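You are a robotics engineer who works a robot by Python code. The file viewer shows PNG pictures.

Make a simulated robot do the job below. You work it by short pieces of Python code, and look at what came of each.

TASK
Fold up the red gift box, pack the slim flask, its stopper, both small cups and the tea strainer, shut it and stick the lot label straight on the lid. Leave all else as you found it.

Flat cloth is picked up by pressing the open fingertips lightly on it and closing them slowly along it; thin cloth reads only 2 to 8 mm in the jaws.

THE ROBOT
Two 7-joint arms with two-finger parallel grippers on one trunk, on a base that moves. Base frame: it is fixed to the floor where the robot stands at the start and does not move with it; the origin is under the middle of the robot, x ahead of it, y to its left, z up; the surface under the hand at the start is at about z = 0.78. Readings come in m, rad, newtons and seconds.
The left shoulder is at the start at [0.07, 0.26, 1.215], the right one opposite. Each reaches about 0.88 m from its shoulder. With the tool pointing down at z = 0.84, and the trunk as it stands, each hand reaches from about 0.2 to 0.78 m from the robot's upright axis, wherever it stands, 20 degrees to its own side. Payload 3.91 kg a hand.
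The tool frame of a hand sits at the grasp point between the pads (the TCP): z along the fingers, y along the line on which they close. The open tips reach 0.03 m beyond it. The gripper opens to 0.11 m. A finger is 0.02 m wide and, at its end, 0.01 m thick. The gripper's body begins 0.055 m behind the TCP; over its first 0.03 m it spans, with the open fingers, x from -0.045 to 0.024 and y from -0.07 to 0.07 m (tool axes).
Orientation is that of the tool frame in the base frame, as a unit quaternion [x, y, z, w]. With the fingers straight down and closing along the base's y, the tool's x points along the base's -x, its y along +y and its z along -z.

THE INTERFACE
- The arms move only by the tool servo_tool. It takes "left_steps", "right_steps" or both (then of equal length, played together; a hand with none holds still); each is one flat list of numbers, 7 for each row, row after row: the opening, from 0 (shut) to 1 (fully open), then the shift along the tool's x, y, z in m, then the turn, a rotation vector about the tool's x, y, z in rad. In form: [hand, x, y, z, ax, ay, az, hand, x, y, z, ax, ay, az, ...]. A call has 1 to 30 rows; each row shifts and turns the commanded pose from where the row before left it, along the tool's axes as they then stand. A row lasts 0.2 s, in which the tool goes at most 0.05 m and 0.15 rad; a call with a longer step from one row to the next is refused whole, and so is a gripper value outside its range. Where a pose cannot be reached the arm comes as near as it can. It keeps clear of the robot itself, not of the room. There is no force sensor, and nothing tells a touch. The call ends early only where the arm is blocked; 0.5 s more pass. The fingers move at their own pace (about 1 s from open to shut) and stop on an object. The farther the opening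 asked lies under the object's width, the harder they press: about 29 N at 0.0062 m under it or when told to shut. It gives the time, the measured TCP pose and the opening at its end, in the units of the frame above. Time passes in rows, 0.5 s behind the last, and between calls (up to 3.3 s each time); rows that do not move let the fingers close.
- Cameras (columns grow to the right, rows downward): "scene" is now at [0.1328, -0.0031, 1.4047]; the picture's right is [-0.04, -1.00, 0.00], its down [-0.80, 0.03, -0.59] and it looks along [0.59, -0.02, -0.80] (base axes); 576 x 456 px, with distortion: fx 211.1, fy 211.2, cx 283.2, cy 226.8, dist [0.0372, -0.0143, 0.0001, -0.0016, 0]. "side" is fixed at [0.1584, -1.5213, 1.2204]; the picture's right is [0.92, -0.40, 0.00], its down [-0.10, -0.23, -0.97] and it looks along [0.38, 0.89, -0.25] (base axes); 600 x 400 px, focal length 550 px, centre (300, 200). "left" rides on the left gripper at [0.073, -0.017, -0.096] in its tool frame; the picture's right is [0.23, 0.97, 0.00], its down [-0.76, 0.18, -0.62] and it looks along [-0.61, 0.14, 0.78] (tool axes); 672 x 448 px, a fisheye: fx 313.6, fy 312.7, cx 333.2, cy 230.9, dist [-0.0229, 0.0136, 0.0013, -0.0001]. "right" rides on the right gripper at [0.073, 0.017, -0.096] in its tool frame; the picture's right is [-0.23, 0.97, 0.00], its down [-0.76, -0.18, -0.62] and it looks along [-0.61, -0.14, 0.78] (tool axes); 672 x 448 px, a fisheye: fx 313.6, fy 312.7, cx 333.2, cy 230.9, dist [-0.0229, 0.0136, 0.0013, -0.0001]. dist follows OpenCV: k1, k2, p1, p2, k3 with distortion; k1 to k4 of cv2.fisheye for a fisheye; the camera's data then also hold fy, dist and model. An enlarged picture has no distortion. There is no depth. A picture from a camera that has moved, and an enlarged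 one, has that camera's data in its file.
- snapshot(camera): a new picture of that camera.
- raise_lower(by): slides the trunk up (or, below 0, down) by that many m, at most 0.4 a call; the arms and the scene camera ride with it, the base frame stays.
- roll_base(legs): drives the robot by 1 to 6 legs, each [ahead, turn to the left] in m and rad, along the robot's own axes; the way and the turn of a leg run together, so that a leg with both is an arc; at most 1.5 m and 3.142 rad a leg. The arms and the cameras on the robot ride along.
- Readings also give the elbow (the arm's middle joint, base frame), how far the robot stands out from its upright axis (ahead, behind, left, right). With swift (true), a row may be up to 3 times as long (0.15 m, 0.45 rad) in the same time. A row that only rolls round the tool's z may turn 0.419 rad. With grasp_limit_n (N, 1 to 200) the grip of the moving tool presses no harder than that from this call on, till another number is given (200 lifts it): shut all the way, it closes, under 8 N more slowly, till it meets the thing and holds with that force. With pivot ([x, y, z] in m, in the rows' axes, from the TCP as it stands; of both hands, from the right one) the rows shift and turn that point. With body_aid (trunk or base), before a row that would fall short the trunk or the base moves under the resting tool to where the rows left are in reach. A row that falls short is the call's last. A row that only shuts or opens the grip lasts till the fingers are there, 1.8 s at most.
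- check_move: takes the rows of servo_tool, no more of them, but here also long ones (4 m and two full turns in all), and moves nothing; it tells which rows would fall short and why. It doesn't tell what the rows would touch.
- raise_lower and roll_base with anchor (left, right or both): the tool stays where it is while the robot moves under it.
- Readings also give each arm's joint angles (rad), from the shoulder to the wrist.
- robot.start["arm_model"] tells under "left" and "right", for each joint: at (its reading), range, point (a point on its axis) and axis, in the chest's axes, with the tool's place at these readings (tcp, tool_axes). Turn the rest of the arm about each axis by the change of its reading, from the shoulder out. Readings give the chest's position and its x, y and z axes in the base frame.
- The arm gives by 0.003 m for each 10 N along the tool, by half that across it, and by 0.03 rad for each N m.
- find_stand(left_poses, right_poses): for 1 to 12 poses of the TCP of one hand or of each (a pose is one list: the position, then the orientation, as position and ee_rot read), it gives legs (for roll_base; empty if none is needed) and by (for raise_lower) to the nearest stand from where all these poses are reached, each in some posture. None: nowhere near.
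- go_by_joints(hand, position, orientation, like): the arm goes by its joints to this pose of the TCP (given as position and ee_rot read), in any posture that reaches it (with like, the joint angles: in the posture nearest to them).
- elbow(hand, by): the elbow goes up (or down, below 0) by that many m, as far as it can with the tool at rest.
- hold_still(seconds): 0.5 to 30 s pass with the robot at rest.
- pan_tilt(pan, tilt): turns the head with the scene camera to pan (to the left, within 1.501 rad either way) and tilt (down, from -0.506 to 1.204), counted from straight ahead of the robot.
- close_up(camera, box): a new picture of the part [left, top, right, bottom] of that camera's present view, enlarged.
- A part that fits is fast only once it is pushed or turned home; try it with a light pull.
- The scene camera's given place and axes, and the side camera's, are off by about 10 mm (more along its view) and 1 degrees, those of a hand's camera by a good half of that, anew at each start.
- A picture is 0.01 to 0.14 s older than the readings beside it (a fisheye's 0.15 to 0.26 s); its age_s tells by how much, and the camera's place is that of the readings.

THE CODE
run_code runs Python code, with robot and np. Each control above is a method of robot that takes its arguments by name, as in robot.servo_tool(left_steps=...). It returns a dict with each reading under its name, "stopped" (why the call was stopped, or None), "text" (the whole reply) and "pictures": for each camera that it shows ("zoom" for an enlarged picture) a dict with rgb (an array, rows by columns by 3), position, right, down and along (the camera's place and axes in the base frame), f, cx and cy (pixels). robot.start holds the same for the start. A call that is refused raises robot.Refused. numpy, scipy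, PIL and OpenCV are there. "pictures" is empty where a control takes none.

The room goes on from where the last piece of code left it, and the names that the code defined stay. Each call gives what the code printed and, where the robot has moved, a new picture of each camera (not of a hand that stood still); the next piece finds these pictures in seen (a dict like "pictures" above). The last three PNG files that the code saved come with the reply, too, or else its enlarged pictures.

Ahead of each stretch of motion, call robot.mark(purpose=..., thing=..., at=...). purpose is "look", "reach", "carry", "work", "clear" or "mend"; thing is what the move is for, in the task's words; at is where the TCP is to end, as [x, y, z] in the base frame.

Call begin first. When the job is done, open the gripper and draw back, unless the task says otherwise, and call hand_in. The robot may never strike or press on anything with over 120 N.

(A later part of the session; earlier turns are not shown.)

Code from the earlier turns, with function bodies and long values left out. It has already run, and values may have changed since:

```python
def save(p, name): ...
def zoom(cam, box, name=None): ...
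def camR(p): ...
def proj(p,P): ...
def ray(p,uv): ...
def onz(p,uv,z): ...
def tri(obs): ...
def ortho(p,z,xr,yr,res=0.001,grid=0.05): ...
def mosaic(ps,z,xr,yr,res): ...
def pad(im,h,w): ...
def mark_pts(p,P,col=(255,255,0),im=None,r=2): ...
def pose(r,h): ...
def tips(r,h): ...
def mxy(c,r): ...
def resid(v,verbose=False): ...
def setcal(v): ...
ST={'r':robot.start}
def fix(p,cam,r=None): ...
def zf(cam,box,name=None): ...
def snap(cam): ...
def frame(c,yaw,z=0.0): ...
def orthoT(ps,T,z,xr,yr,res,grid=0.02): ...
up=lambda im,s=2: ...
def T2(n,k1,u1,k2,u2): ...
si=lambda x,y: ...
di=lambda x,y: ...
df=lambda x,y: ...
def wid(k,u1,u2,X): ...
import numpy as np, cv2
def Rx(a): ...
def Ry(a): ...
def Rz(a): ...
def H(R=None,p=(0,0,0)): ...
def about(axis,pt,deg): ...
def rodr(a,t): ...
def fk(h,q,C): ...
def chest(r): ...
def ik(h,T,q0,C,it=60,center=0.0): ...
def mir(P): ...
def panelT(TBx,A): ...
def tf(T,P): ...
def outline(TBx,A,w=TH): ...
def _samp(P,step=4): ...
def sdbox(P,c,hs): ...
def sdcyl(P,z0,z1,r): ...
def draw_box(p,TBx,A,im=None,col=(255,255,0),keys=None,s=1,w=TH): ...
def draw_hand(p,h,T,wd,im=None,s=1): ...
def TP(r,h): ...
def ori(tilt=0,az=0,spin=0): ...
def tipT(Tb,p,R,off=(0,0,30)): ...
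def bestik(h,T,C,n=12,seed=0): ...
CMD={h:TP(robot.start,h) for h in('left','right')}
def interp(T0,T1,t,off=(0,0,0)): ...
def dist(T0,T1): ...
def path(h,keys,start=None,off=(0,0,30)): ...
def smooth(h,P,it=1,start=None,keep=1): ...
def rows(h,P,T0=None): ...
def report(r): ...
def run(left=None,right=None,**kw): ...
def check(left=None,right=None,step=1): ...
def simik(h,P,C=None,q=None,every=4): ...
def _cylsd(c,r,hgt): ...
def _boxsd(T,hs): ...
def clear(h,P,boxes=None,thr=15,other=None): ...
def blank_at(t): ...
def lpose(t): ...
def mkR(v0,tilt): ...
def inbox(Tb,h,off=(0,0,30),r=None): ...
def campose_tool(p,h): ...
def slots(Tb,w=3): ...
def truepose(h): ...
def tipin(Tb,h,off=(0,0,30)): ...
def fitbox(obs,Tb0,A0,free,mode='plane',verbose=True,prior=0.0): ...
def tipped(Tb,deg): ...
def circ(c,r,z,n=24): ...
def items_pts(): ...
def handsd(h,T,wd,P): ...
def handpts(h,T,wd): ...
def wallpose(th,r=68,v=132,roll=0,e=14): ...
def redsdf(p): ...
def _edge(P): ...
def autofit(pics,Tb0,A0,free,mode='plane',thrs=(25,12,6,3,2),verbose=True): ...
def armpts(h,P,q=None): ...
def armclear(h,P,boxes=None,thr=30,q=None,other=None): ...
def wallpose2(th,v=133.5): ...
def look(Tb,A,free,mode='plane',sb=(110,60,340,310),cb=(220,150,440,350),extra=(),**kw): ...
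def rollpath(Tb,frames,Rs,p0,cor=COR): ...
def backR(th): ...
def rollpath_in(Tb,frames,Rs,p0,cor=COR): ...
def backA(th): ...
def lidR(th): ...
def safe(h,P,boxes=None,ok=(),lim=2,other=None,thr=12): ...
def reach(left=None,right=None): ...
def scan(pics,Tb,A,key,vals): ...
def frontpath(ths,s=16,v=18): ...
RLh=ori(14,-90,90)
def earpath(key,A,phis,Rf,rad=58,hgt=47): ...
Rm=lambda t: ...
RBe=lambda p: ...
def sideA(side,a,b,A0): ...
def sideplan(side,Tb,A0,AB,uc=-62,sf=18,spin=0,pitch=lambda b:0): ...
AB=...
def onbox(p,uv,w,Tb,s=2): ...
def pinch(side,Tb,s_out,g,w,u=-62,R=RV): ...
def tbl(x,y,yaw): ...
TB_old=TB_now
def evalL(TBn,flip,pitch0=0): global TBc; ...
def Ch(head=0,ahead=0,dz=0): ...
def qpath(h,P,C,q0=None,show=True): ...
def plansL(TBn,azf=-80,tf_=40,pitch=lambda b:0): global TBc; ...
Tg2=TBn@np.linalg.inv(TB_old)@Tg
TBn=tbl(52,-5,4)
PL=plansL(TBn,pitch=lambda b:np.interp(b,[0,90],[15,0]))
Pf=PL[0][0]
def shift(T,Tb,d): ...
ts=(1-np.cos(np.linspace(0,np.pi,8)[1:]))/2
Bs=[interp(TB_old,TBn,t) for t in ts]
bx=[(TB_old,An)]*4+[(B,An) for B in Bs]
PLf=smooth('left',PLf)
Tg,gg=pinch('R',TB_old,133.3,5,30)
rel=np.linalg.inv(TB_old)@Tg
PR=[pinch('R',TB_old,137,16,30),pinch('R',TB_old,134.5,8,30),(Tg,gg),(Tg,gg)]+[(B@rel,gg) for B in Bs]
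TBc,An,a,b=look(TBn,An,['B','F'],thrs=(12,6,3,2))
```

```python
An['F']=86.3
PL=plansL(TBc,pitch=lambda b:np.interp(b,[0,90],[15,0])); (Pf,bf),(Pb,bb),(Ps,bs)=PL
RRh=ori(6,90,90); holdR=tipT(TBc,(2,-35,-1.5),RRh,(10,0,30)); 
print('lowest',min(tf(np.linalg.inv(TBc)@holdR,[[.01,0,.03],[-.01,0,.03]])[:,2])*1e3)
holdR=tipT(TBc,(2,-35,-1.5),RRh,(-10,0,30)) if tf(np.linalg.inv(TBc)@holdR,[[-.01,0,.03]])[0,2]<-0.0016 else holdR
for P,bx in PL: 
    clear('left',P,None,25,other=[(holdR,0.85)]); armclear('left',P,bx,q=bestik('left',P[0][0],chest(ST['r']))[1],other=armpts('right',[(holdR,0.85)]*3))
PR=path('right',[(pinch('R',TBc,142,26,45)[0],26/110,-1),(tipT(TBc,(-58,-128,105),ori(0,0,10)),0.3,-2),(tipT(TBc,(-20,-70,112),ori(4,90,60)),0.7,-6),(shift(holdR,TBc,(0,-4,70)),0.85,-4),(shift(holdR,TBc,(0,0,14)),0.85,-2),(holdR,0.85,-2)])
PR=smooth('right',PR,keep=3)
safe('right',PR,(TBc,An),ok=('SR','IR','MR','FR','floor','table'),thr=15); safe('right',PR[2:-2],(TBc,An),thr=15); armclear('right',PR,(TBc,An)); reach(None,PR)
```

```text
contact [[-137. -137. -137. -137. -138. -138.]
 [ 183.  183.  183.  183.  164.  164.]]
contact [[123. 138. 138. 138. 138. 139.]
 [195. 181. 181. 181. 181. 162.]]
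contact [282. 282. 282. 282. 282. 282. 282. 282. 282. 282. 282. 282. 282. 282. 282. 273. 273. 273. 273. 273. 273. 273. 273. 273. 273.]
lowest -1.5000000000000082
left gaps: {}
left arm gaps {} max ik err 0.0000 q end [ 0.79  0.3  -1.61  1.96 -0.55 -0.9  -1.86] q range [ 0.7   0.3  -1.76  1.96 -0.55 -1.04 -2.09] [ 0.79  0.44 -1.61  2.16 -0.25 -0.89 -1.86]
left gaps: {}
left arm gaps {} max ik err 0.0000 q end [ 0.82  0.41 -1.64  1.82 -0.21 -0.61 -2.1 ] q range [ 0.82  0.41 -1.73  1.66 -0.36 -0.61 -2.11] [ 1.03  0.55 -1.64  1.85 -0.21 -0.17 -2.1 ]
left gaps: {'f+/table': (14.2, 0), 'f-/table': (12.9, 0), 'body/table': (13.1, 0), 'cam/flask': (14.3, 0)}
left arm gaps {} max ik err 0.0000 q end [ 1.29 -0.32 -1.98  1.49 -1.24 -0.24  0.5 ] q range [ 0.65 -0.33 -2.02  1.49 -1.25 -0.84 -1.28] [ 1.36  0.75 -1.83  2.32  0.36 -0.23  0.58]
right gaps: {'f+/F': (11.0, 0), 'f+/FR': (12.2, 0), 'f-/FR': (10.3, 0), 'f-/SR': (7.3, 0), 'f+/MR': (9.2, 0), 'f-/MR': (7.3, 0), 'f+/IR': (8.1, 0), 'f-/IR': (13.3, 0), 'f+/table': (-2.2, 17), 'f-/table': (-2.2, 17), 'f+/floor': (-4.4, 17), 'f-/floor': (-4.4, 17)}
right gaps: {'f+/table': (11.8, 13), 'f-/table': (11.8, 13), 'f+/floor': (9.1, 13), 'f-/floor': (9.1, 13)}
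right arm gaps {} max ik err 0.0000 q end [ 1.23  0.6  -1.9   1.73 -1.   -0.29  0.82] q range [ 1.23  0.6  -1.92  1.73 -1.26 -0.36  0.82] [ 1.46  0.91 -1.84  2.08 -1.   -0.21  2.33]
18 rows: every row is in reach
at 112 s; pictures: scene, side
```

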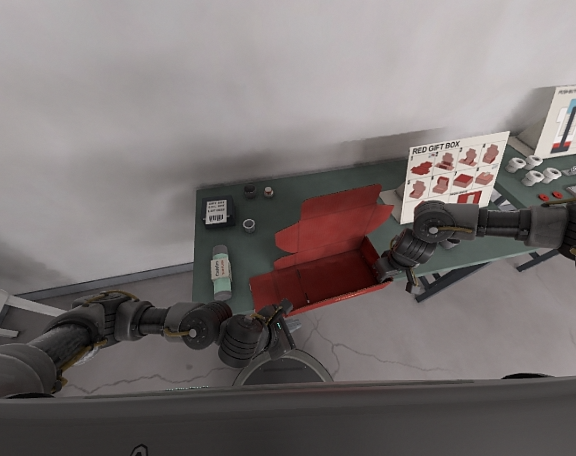

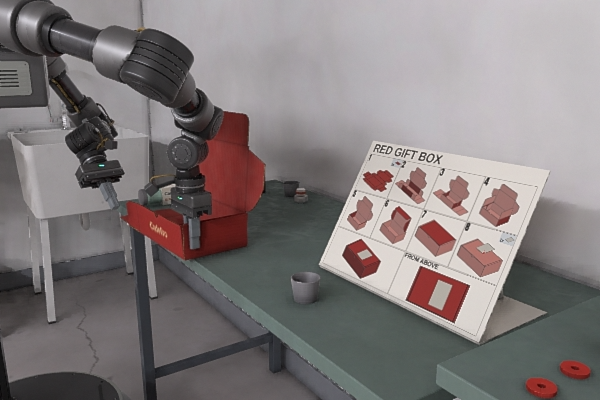

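```python
holdR=shift(holdR,TBc,(4,0,0))
PR=[(CMD['right'],26/110)]+smooth('right',path('right',[(tipT(TBc,(-58,-129,105),ori(0,0,8)),0.28,-2),(tipT(TBc,(-18,-70,112),ori(4,90,58)),0.7,-6),(shift(holdR,TBc,(0,-4,70)),0.85,-4),(shift(holdR,TBc,(0,0,14)),0.85,-2),(holdR,0.85,-2)],start=(CMD['right'],26/110)),start=(CMD['right'],26/110),keep=3)
safe('right',PR[1:-2],(TBc,An),thr=15)
robot.mark(purpose='reach',thing='red gift box: hold the floor down',at=list(map(float,holdR[:3,3])))
r=run(right=PR)
print(tipin(TBc,'right'))
P=path('left',[(Pf[0][0],0,-2)])+Pf[1:]
safe('left',P,[bf[0]]*2+bf[1:],ok=('FL',),other=[(holdR,0.85)]); reach(P)
robot.mark(purpose='work',thing='red gift box: front left ear',at=list(map(float,P[-1][0][:3,3])))
r=run(left=P); report(robot.hold_still(seconds=2.5))
a=zf('side',(110,60,340,310)); b=zf('scene',(220,150,440,350)); A=dict(An,FL=112)
save(draw_box(a,TBc,A,s=2),'a.png'); save(draw_box(b,TBc,A,s=2),'b.png')
```

```text
right gaps: {'f+/F': (12.7, 0), 'f+/FR': (12.6, 0), 'f-/FR': (11.3, 0), 'f-/SR': (8.3, 0), 'f+/MR': (9.6, 0), 'f-/MR': (8.3, 0), 'f+/IR': (9.1, 0), 'f-/IR': (14.3, 0), 'f+/table': (11.8, 14), 'f-/table': (11.8, 14), 'f+/floor': (9.1, 14), 'f-/floor': (9.1, 14)}
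t=116.3 stopped=None chest z 1.308
 left pos [ 0.2552 -0.0281  0.8647] err(mm) [-0.5 -2.7 -2.3] rot(deg) [-0.2 -0.  -0.1] w 0.0000 q [ 0.55  0.42 -1.62  2.21 -0.31 -1.12 -2.17] elbow [0.26 0.39 1.  ]
 right pos [ 0.4419 -0.224   0.8135] err(mm) [ 0.6 -0.8  5.3] rot(deg) [-0.  -0.   0.1] w 0.0925 q [ 1.25  0.58 -1.93  1.72 -0.99 -0.27  0.82] elbow [ 0.38 -0.45  1.19]
[  6.4571 -26.2762   6.987 ]
left gaps: {'f-/FL': (-0.3, 2), 'f+/FL': (0.2, 12)}
17 rows: every row is in reach
t=120.1 stopped=None chest z 1.307
 left pos [ 0.3467 -0.0685  0.8549] err(mm) [ 0.1 -1.  -0.8] rot(deg) [-0.1 -0.1  0.4] w 0.0000 q [ 0.72  0.3  -1.54  1.94 -0.57 -0.91 -1.93] elbow [0.31 0.34 1.03]
 right pos [ 0.4419 -0.224   0.8135] err(mm) [ 0.6 -0.8  5.3] rot(deg) [-0.  -0.   0.1] w 0.0926 q [ 1.25  0.58 -1.93  1.72 -0.99 -0.27  0.83] elbow [ 0.38 -0.45  1.19]
t=122.6 stopped=None chest z 1.307
 left pos [ 0.3465 -0.0681  0.8546] err(mm) [-0.1 -0.6 -1.1] rot(deg) [-0.1 -0.1  0.4] w 0.0000 q [ 0.72  0.3  -1.54  1.94 -0.57 -0.9  -1.93] elbow [0.31 0.34 1.03]
 right pos [ 0.4419 -0.224   0.8135] err(mm) [ 0.6 -0.8  5.3] rot(deg) [-0.  -0.   0.1] w 0.0926 q [ 1.25  0.58 -1.93  1.72 -0.99 -0.27  0.83] elbow [ 0.38 -0.45  1.19]
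at 123 s; pictures: scene, right, left, side, a.png, b.png
```

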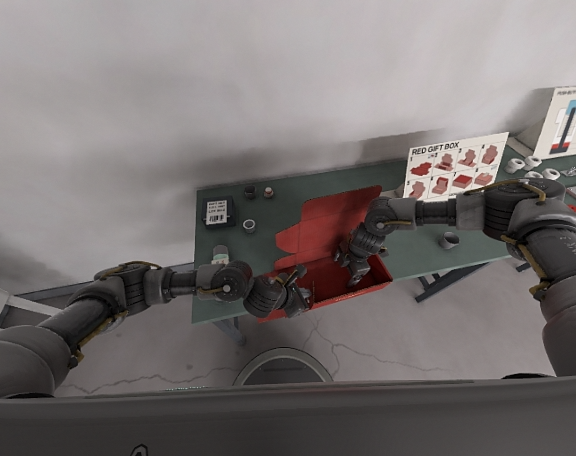

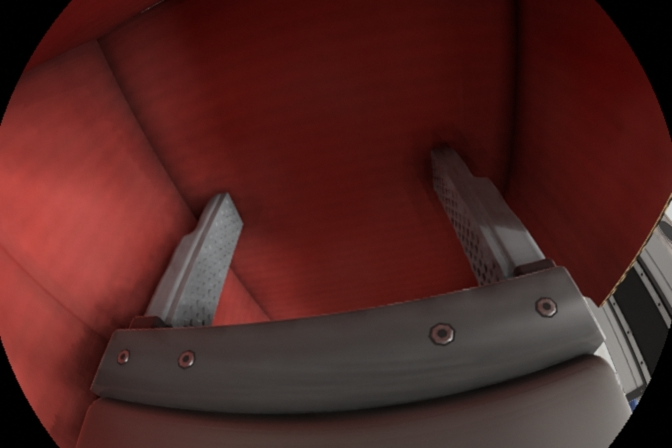

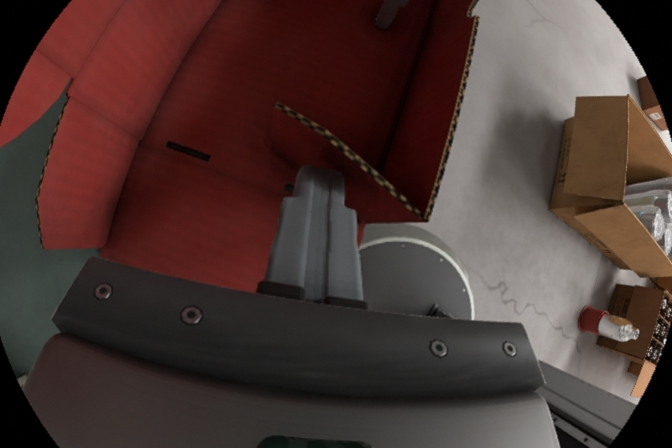

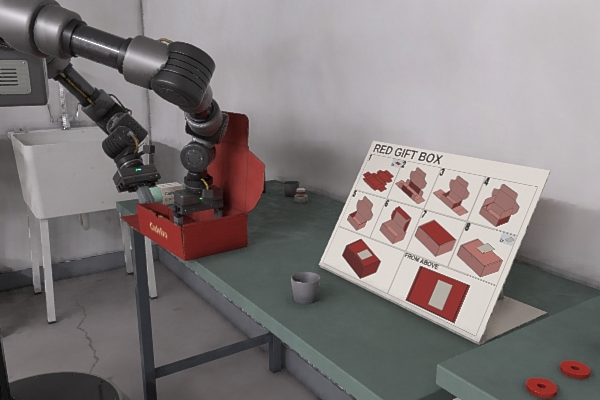

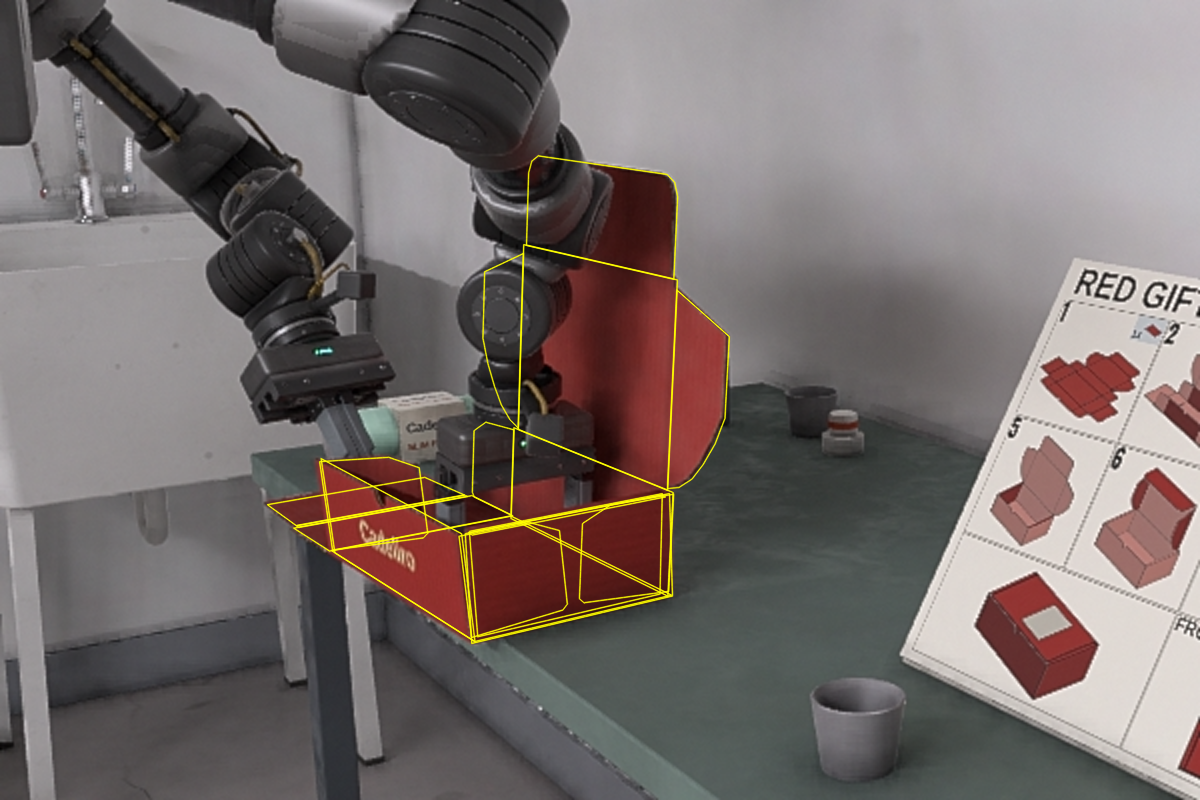

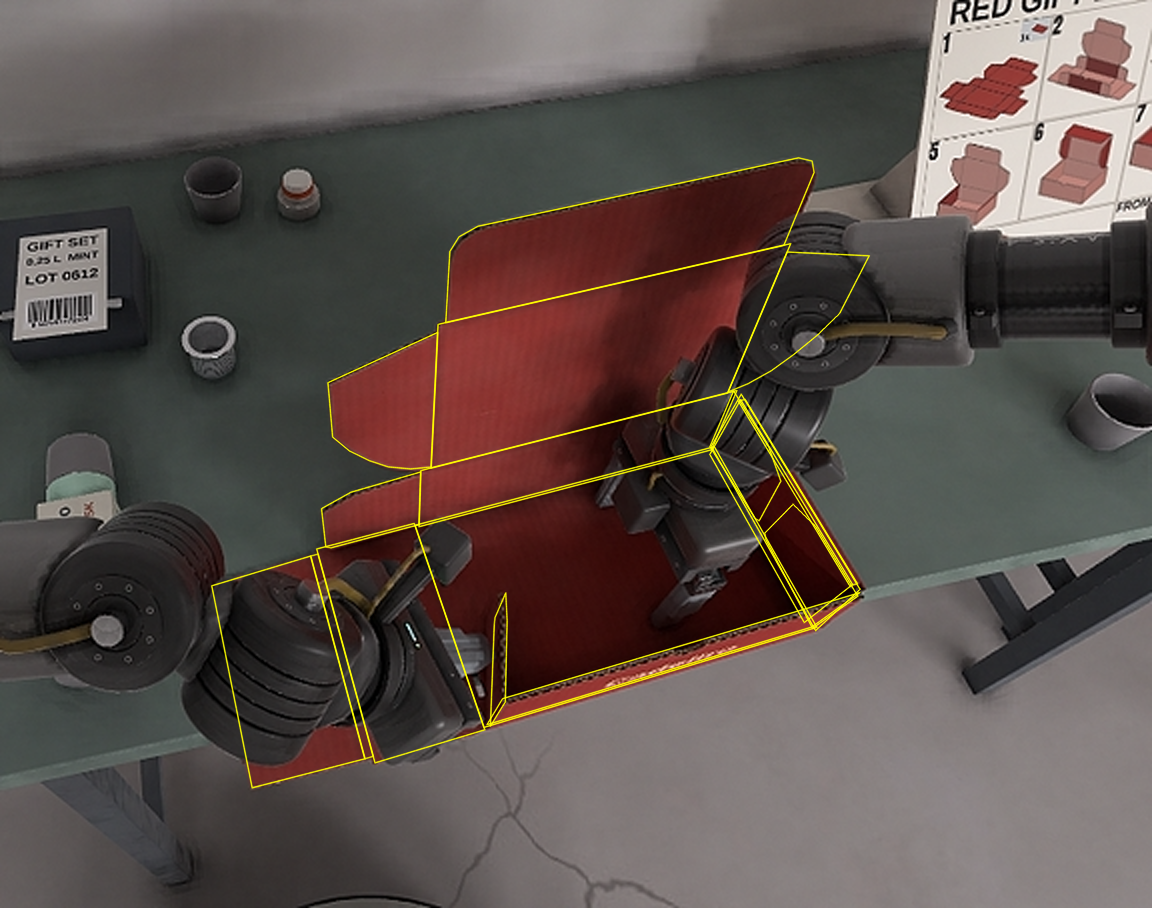

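```python
A1=dict(An,FL=82,BL=0)
Rb0=Pb[0][0][:3,:3]; Lb=np.linalg.inv(TBc)@Pb[0][0]; print(tf(Lb,[0,0,.03])*1e3, tipin(TBc,'left'))
Rl=Lb[:3,:3]
P0=smooth('left',path('left',[(tipT(TBc,(-28,165,54),Rz(-82)@ori(42,0,180)),0,-2),(tipT(TBc,(40,226,56),Rz(-87)@ori(46,0,180)),0,-2),(tipT(TBc,(104,232,52),Rl),0,-2),(shift(Pb[0][0],TBc,(2,14,0)),0,-1),(Pb[0][0],0,-1)]))
safe('left',P0[1:-1],(TBc,A1),thr=25)
P=P0+Pb[1:]; bx=[(TBc,A1)]*len(P0)+bb[1:]
safe('left',P,bx,ok=('BL','FL'),other=[(holdR,0.85)],thr=25); armclear('left',P,bx); reach(P)
robot.mark(purpose='work',thing='red gift box: back left ear',at=list(map(float,P[-1][0][:3,3])))
r=run(left=P); report(robot.hold_still(seconds=2.5))
a=zf('side',(110,60,340,310)); b=zf('scene',(220,150,440,350)); A=dict(An,FL=82,BL=103)
save(draw_box(a,TBc,A,s=2),'a.png'); save(draw_box(b,TBc,A,s=2),'b.png')
```

```text
[109.4336 186.291   49.1743] [-47.2807 125.8724  52.4368]
left gaps: {'f+/FL': (17.3, 0), 'f-/FL': (17.3, 0), 'f+/BL': (7.7, 5), 'f-/BL': (13.1, 5)}
left gaps: {'f+/FL': (-0.3, 0), 'f-/FL': (-0.3, 0), 'f+/BL': (-1.2, 10), 'f-/BL': (0.2, 23), 'cam/DL': (14.7, 14), 'body/DL': (5.6, 23)}
left arm gaps {} max ik err 0.0000 q end [ 0.72  0.41 -1.5   1.8  -0.28 -0.61 -2.18] q range [ 0.72  0.37 -1.54  1.63 -0.53 -0.84 -2.23] [ 0.88  0.65 -1.47  1.99 -0.28 -0.18 -1.99]
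24 rows: every row is in reach
t=127.7 stopped=None chest z 1.305
 left pos [ 0.4306 -0.0432  0.8518] err(mm) [ 0.  -1.1 -0.9] rot(deg) [-0.   0.2  0. ] w 0.0000 q [ 0.71  0.41 -1.48  1.81 -0.3  -0.62 -2.18] elbow [0.31 0.38 1.04]
 right pos [ 0.4419 -0.224   0.8135] err(mm) [ 0.6 -0.8  5.3] rot(deg) [-0.  -0.   0.1] w 0.0926 q [ 1.25  0.59 -1.93  1.72 -0.99 -0.27  0.83] elbow [ 0.38 -0.45  1.19]
t=130.2 stopped=None chest z 1.305
 left pos [ 0.4306 -0.0435  0.8515] err(mm) [ 0.  -1.4 -1.2] rot(deg) [-0.   0.1 -0. ] w 0.0000 q [ 0.71  0.41 -1.48  1.81 -0.3  -0.62 -2.18] elbow [0.31 0.38 1.03]
 right pos [ 0.4419 -0.224   0.8135] err(mm) [ 0.6 -0.8  5.3] rot(deg) [-0.  -0.   0.1] w 0.0926 q [ 1.25  0.59 -1.93  1.72 -0.99 -0.27  0.83] elbow [ 0.38 -0.45  1.19]
at 130 s; pictures: scene, left, side, a.png, b.png
```

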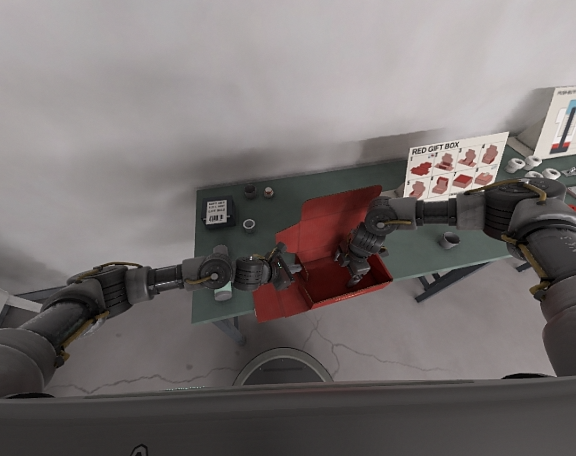

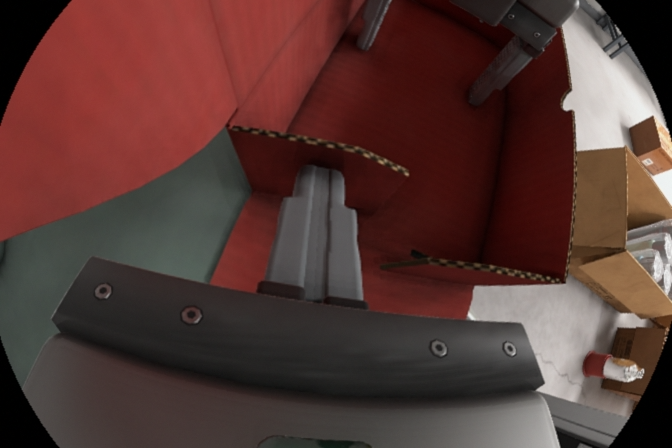

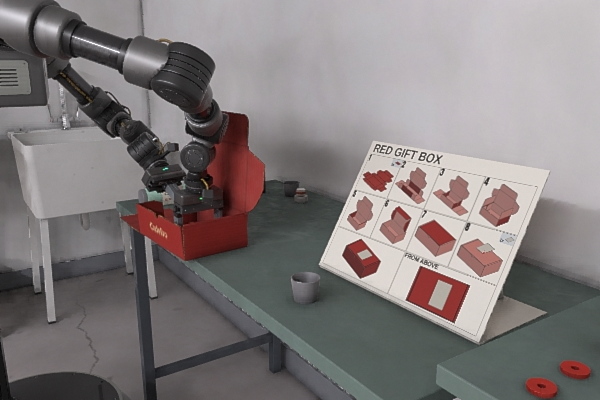

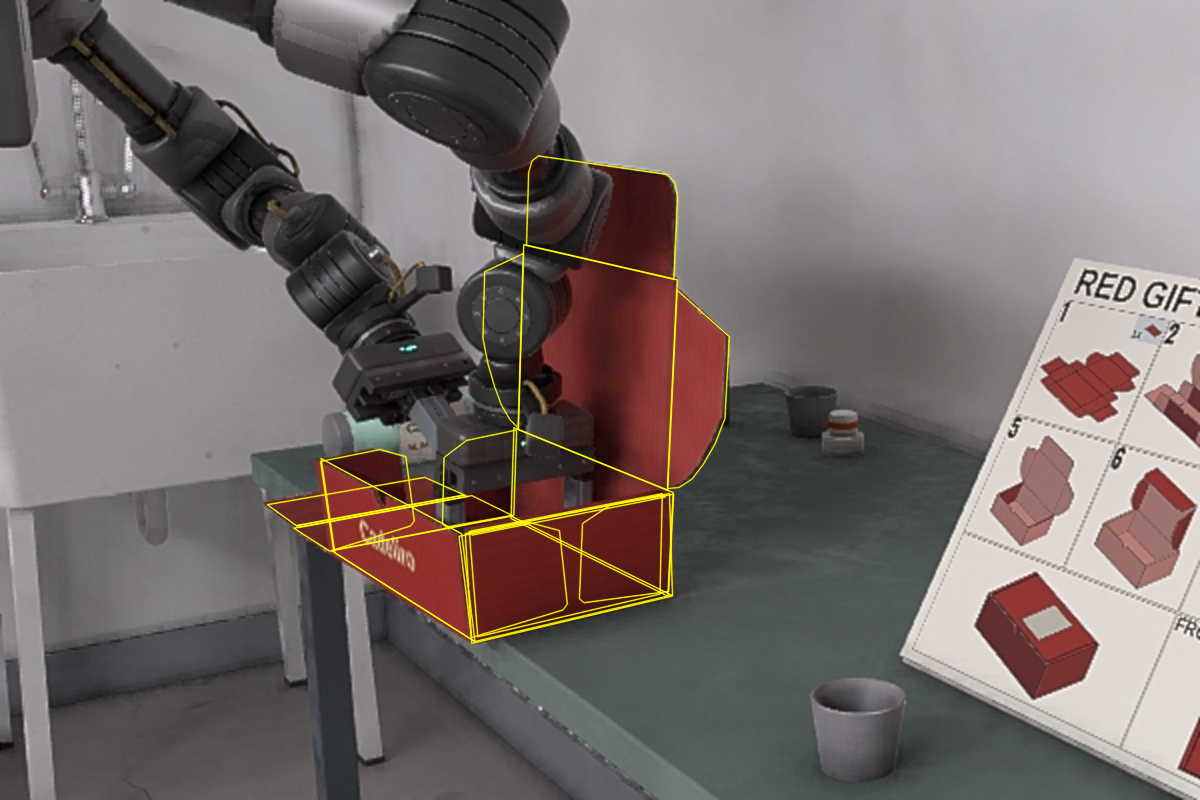

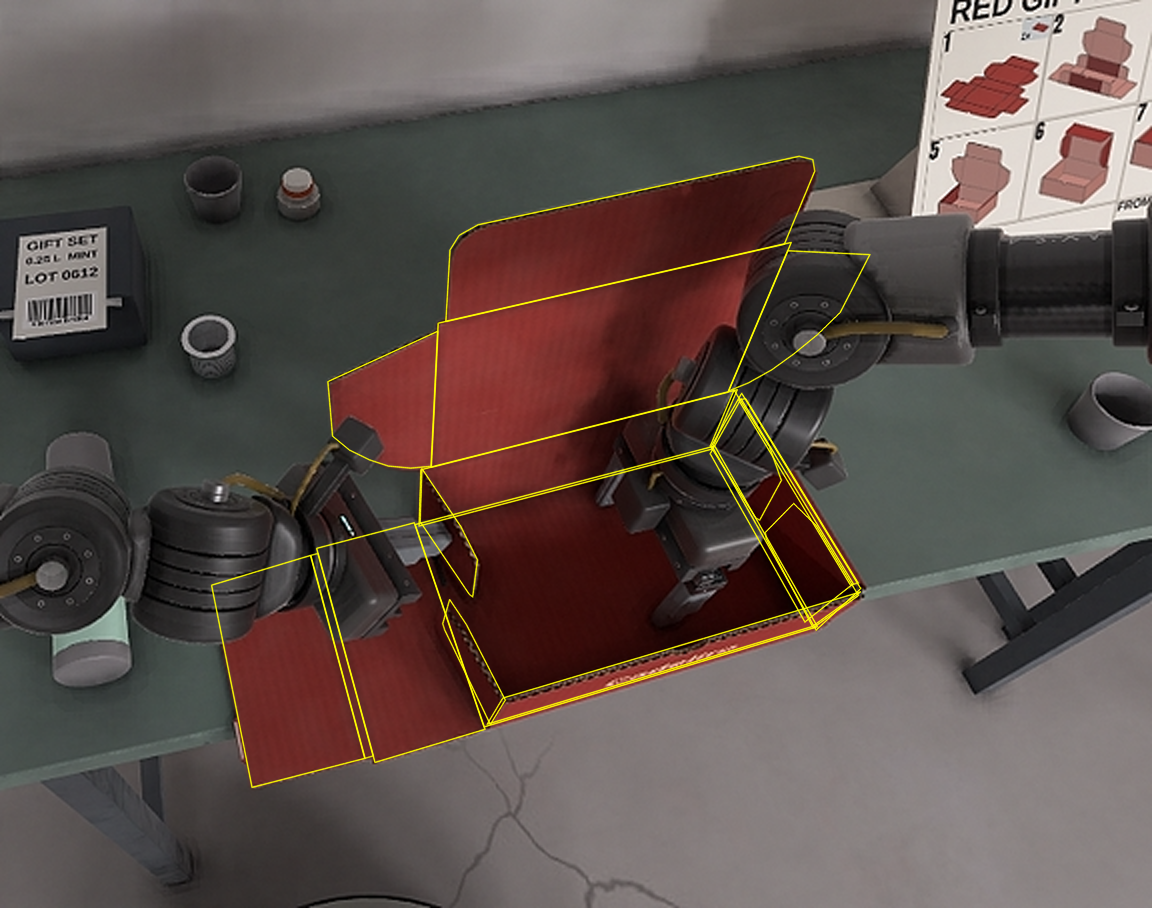

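```python
A2=dict(An,FL=82,BL=74); ab=AB[:30]
Ps=sideplan('L',TBc,A2,ab,spin=180,pitch=lambda b:np.interp(b,[0,90],[18,0])); bs=[(TBc,sideA('L',a_,b_,A2)) for a_,b_ in ab]
L0=np.linalg.inv(TBc)@Ps[0][0]; t0=tf(L0,[0,0,.03])*1e3; print(t0,ab[-1])
Lc=np.linalg.inv(TBc)@CMD['left']
Rm=lambda t: interp(Lc,L0,t)[:3,:3]
pre=shift(Ps[0][0],TBc,(0,0,-6))
P0=smooth('left',path('left',[(tipT(TBc,(25,160,56),Rm(0.08)),0,-1),(tipT(TBc,(-30,250,62),Rm(0.5)),0,-5),(tipT(TBc,(-66,318,38),Rm(0.9)),0,-4),(tipT(TBc,(-66,318,0),Rm(1)),0,-2),(pre,0,-2)]),keep=1)
safe('left',P0,(TBc,A2),ok=('BL',),thr=25); armclear('left',P0,(TBc,A2)); reach(P0)
safe('left',Ps,bs,ok=('IL','SL','ML'),thr=20,other=[(holdR,0.85)]); reach(P0[::3]+Ps)
```

```text
contact [282. 282. 282. 282. 282. 282. 282. 282. 282. 282. 282. 282. 282. 282. 282. 273. 273. 273. 273. 273. 273. 273. 273. 273.]
[-55.8818 293.8431 -18.83  ] (90, np.float64(236.0))
left gaps: {'f+/BL': (-1.4, 0), 'f-/BL': (2.4, 0), 'f+/IL': (1.2, 12), 'f-/IL': (10.8, 12), 'f+/table': (13.4, 13), 'f-/table': (11.7, 13), 'body/table': (12.5, 13), 'cam/flask': (14.0, 13)}
Traceback (most recent call last):
  File "code77", line 8, in <module>
    safe('left',P0,(TBc,A2),ok=('BL',),thr=25); armclear('left',P0,(TBc,A2)); reach(P0)
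    ~~~~^^^^^^^^^^^^^^^^^^^^^^^^^^^^^^^^^^^^^^
  File "code42", line 13, in safe
    if bad: raise RuntimeError('too near: %s'%bad)
            ^^^^^^^^^^^^^^^^^^^^^^^^^^^^^^^^^^^^^^
RuntimeError: too near: {'f+/IL': (1.2, 12)}
at 130 s; pictures: none, as the robot has not moved
```

```python
pre=shift(Ps[0][0],TBc,(-1,2,-6))
P0=smooth('left',path('left',[(tipT(TBc,(25,160,56),Rm(0.08)),0,-1),(tipT(TBc,(-30,255,62),Rm(0.5)),0,-5),(tipT(TBc,(-66,322,36),Rm(0.9)),0,-4),(tipT(TBc,(-66,322,-10),Rm(1)),0,-2),(pre,0,-2)]),keep=1)
safe('left',P0,(TBc,A2),ok=('BL',),thr=25); armclear('left',P0,(TBc,A2)); reach(P0)
safe('left',Ps,bs,ok=('IL','SL','ML'),thr=20,other=[(holdR,0.85)]); reach(P0[::3]+Ps)
robot.mark(purpose='reach',thing='red gift box: left side wall',at=list(map(float,P0[-1][0][:3,3])))
r=run(left=P0)
TBx,Ax,a,b=look(TBc,A2,['B'],thrs=(6,3,2))
```

```text
left gaps: {'f+/BL': (-1.2, 0), 'f-/BL': (2.7, 0), 'f-/table': (12.8, 13), 'f+/IL': (3.1, 13), 'f-/IL': (12.8, 13), 'f+/table': (14.5, 13), 'body/table': (13.7, 13), 'cam/flask': (14.6, 13)}
left arm gaps {} max ik err 0.0000 q end [ 0.2   0.74 -1.38  1.98  0.06 -0.52 -1.53] q range [ 0.18  0.49 -1.47  1.91 -0.27 -0.72 -2.13] [ 0.66  0.86 -1.38  2.21  0.08 -0.52 -1.53]
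14 rows: every row is in reach
left gaps: {'f+/table': (13.4, 0), 'f-/table': (11.7, 0), 'body/table': (13.8, 0), 'cam/flask': (19.5, 0), 'f+/IL': (-2.4, 0), 'f-/IL': (7.1, 0), 'f-/SL': (2.7, 29), 'f-/ML': (2.7, 29), 'f-/F': (14.0, 29), 'f-/FL': (5.7, 29), 'f+/F': (12.2, 29)}
35 rows: every row is in reach
t=133.5 stopped=None chest z 1.305
 left pos [0.2909 0.0936 0.7736] err(mm) [-0.2 -1.7 -0.5] rot(deg) [-0.3 -0.2 -0.1] w 0.0000 q [ 0.22  0.74 -1.42  1.98  0.09 -0.52 -1.52] elbow [0.14 0.49 1.01]
 right pos [ 0.4419 -0.224   0.8135] err(mm) [ 0.6 -0.8  5.3] rot(deg) [-0.  -0.   0.1] w 0.0926 q [ 1.25  0.59 -1.93  1.72 -0.99 -0.27  0.83] elbow [ 0.38 -0.45  1.19]
n 542 rms 0.95 table frame [ 51.6  -5.7 778.8] ypr [3.68 0.   0.  ] {'B': 85.4, 'lid': 0.2, 'F': 86.3, 'FR': 90.0, 'BR': 90.0, 'SR': 90.0, 'MR': 89.0, 'IR': 89.0, 'FL': 82.0, 'BL': 74.0}
at 133 s; pictures: scene, left, side, a.png, b.png
```

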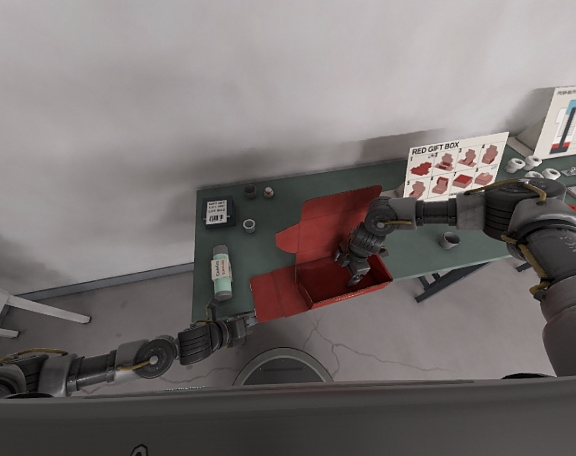

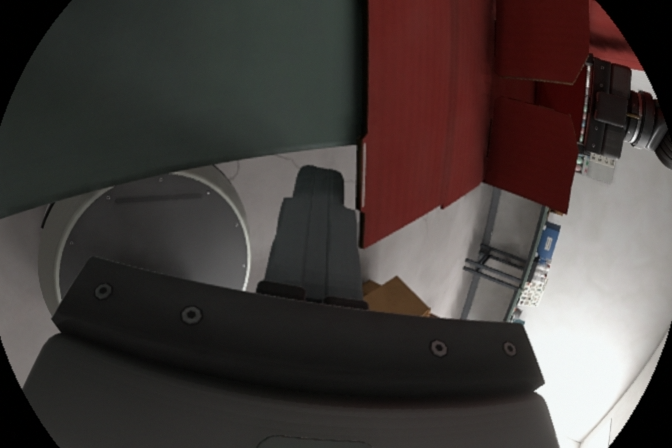

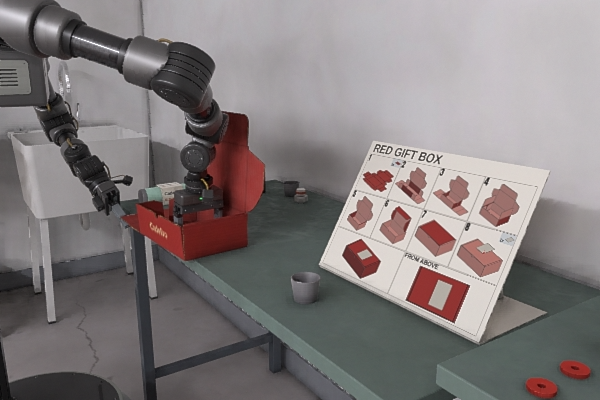

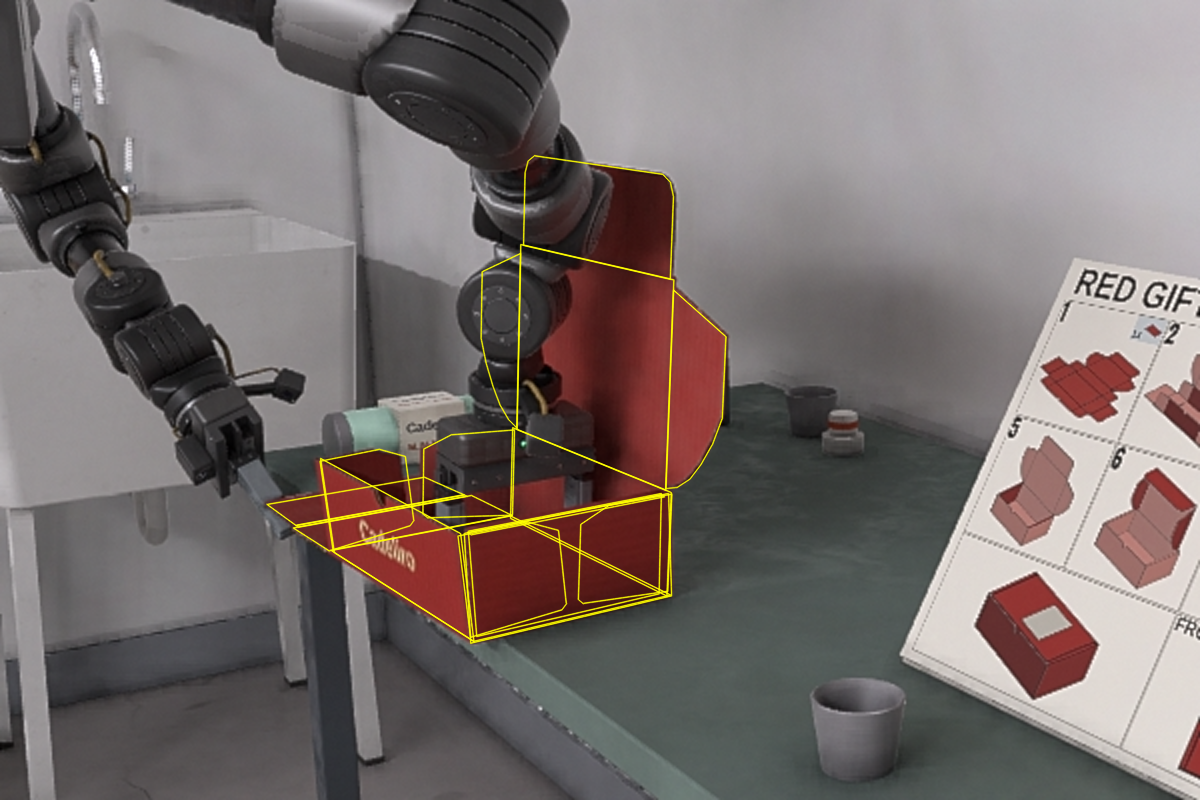

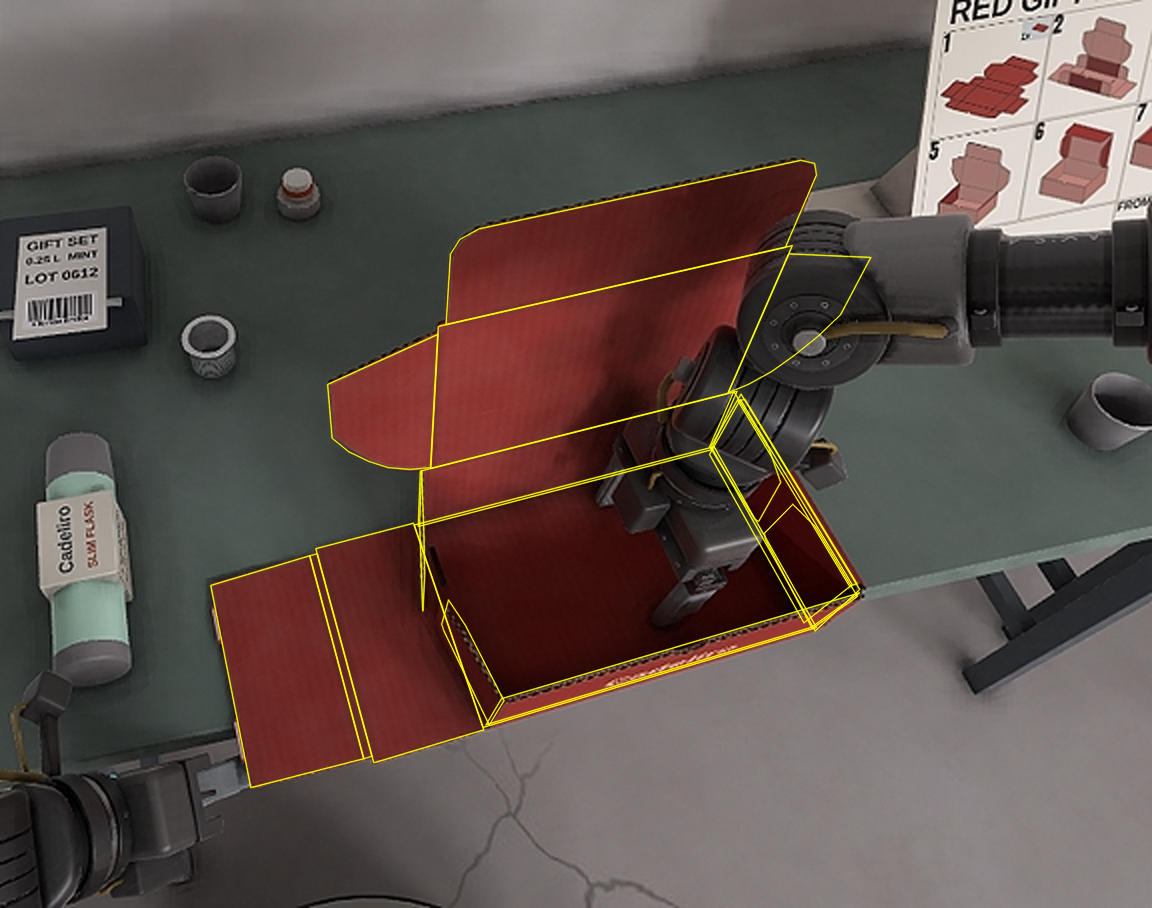

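```python
robot.mark(purpose='work',thing='red gift box: left side wall up',at=list(map(float,Ps[16][0][:3,3])))
r=run(left=Ps[:17])
A=sideA('L',*ab[16],A2); print(ab[16])
a=zf('side',(110,60,340,310)); b=zf('scene',(220,150,440,350))
save(draw_box(a,TBc,A,s=2),'a.png'); save(draw_box(b,TBc,A,s=2),'b.png')
```

```text
t=137.3 stopped=None chest z 1.304
 left pos [ 0.3349 -0.0751  0.926 ] err(mm) [-1.3 -1.4 -1.3] rot(deg) [-0.   0.1  0.3] w 0.0543 q [ 1.12  0.08 -1.61  2.03 -1.21 -0.68  0.39] elbow [0.41 0.26 1.14]
 right pos [ 0.4419 -0.224   0.8135] err(mm) [ 0.6 -0.8  5.3] rot(deg) [-0.  -0.   0.1] w 0.0926 q [ 1.25  0.59 -1.93  1.72 -0.99 -0.27  0.83] elbow [ 0.38 -0.45  1.19]
(90, np.float64(126.0))
at 137 s; pictures: scene, left, side, a.png, b.png
```

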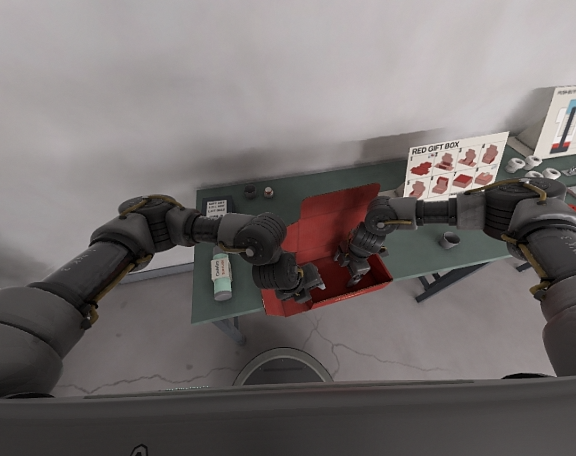

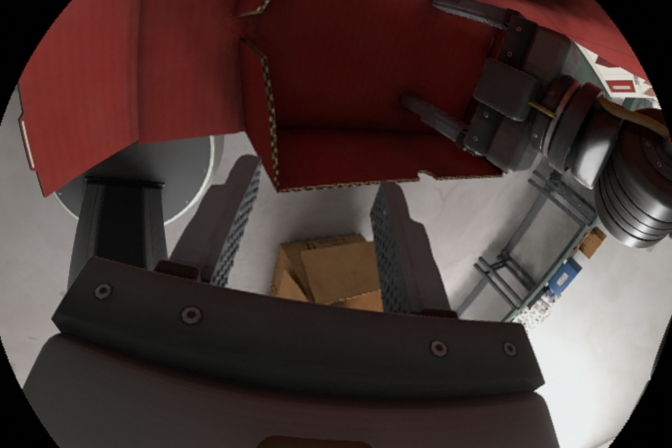

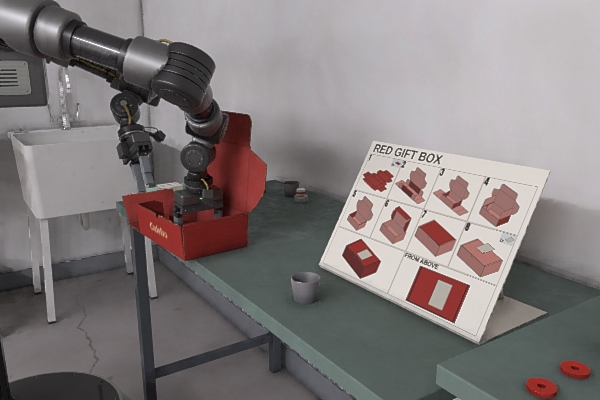

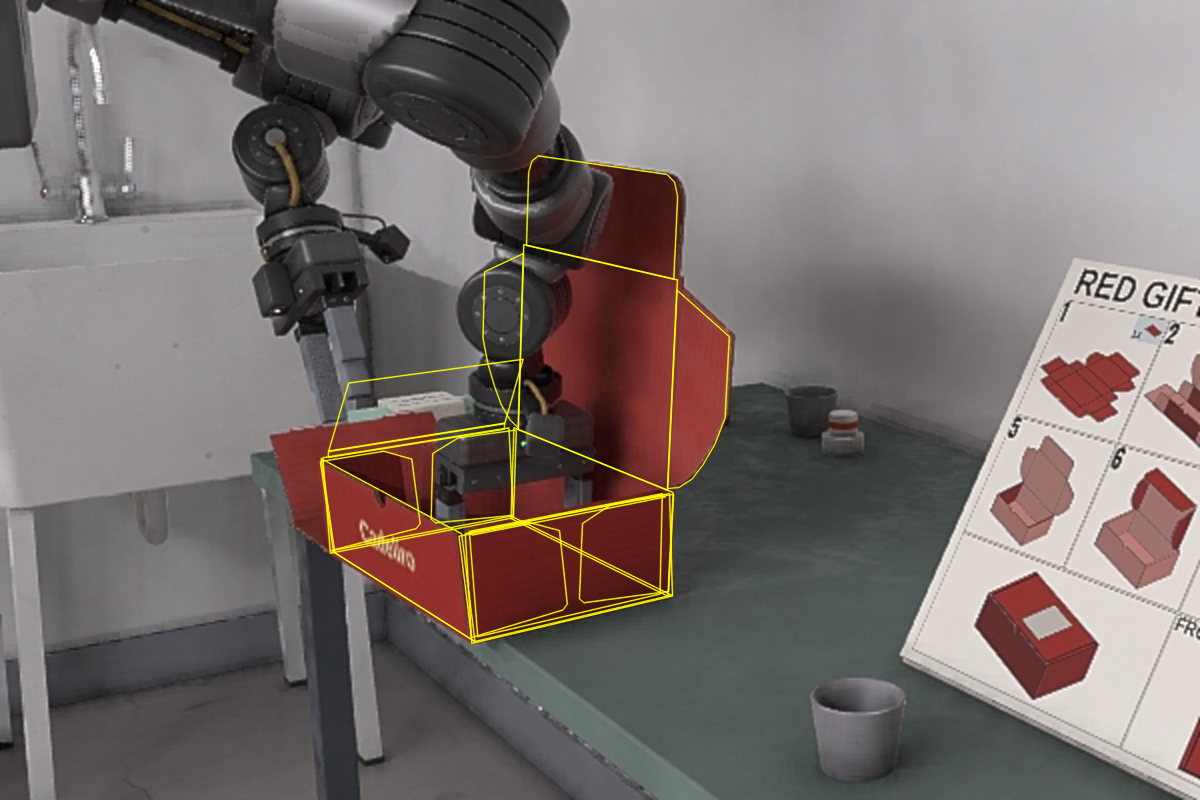

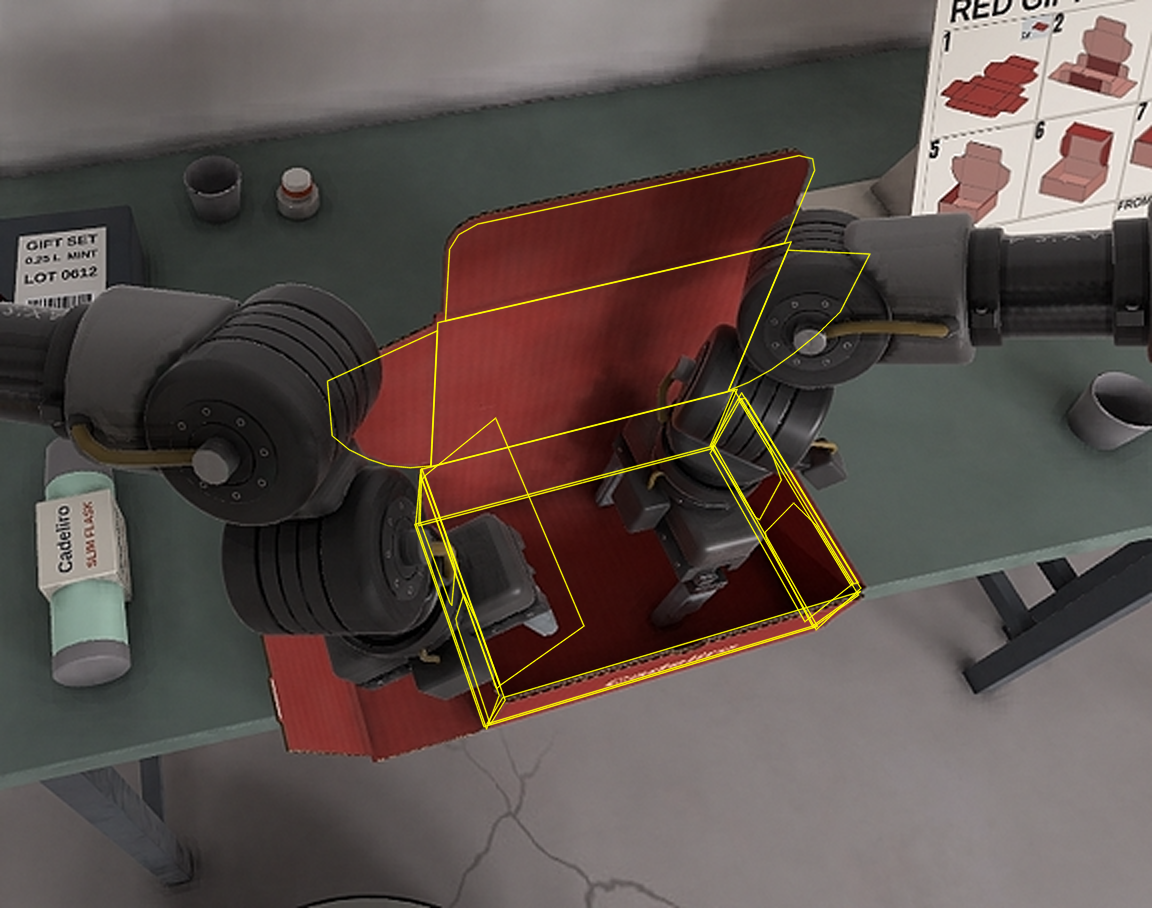

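```python
c=snap('left')
A3=dict(An,FL=82,BL=74,SL=3,ML=25,IL=25,B=84)
best=None
TBx,A3,a,b=look(TBc,A3,['B','SL','ML+IL'],thrs=(25,12,6,3,2))
TBx,A3=autofit([a,b,c],TBc,A3,['B','SL','ML','IL'],'plane',thrs=(6,3,2))
save(draw_box(a,TBx,A3,s=2),'a.png'); save(draw_box(b,TBx,A3,s=2),'b.png'); save(draw_box(c,TBx,A3,s=2),'c.png')
```

```text
n 472 rms 0.92 table frame [ 51.6  -4.6 778.8] ypr [3.67 0.   0.  ] {'B': 83.9, 'lid': 0.2, 'F': 86.3, 'FR': 90.0, 'BR': 90.0, 'SR': 90.0, 'MR': 89.0, 'IR': 89.0, 'FL': 82.0, 'BL': 74.0, 'SL': 3.4, 'ML': 24.2, 'IL': 24.2}
n 570 rms 0.97 table frame [ 51.6  -6.8 778.8] ypr [3.85 0.   0.  ] {'B': 83.9, 'lid': 0.2, 'F': 86.3, 'FR': 90.0, 'BR': 90.0, 'SR': 90.0, 'MR': 89.0, 'IR': 89.0, 'FL': 82.0, 'BL': 74.0, 'SL': 5.5, 'ML': 3.1, 'IL': 42.2}
at 137 s; pictures: a.png, b.png, c.png
```

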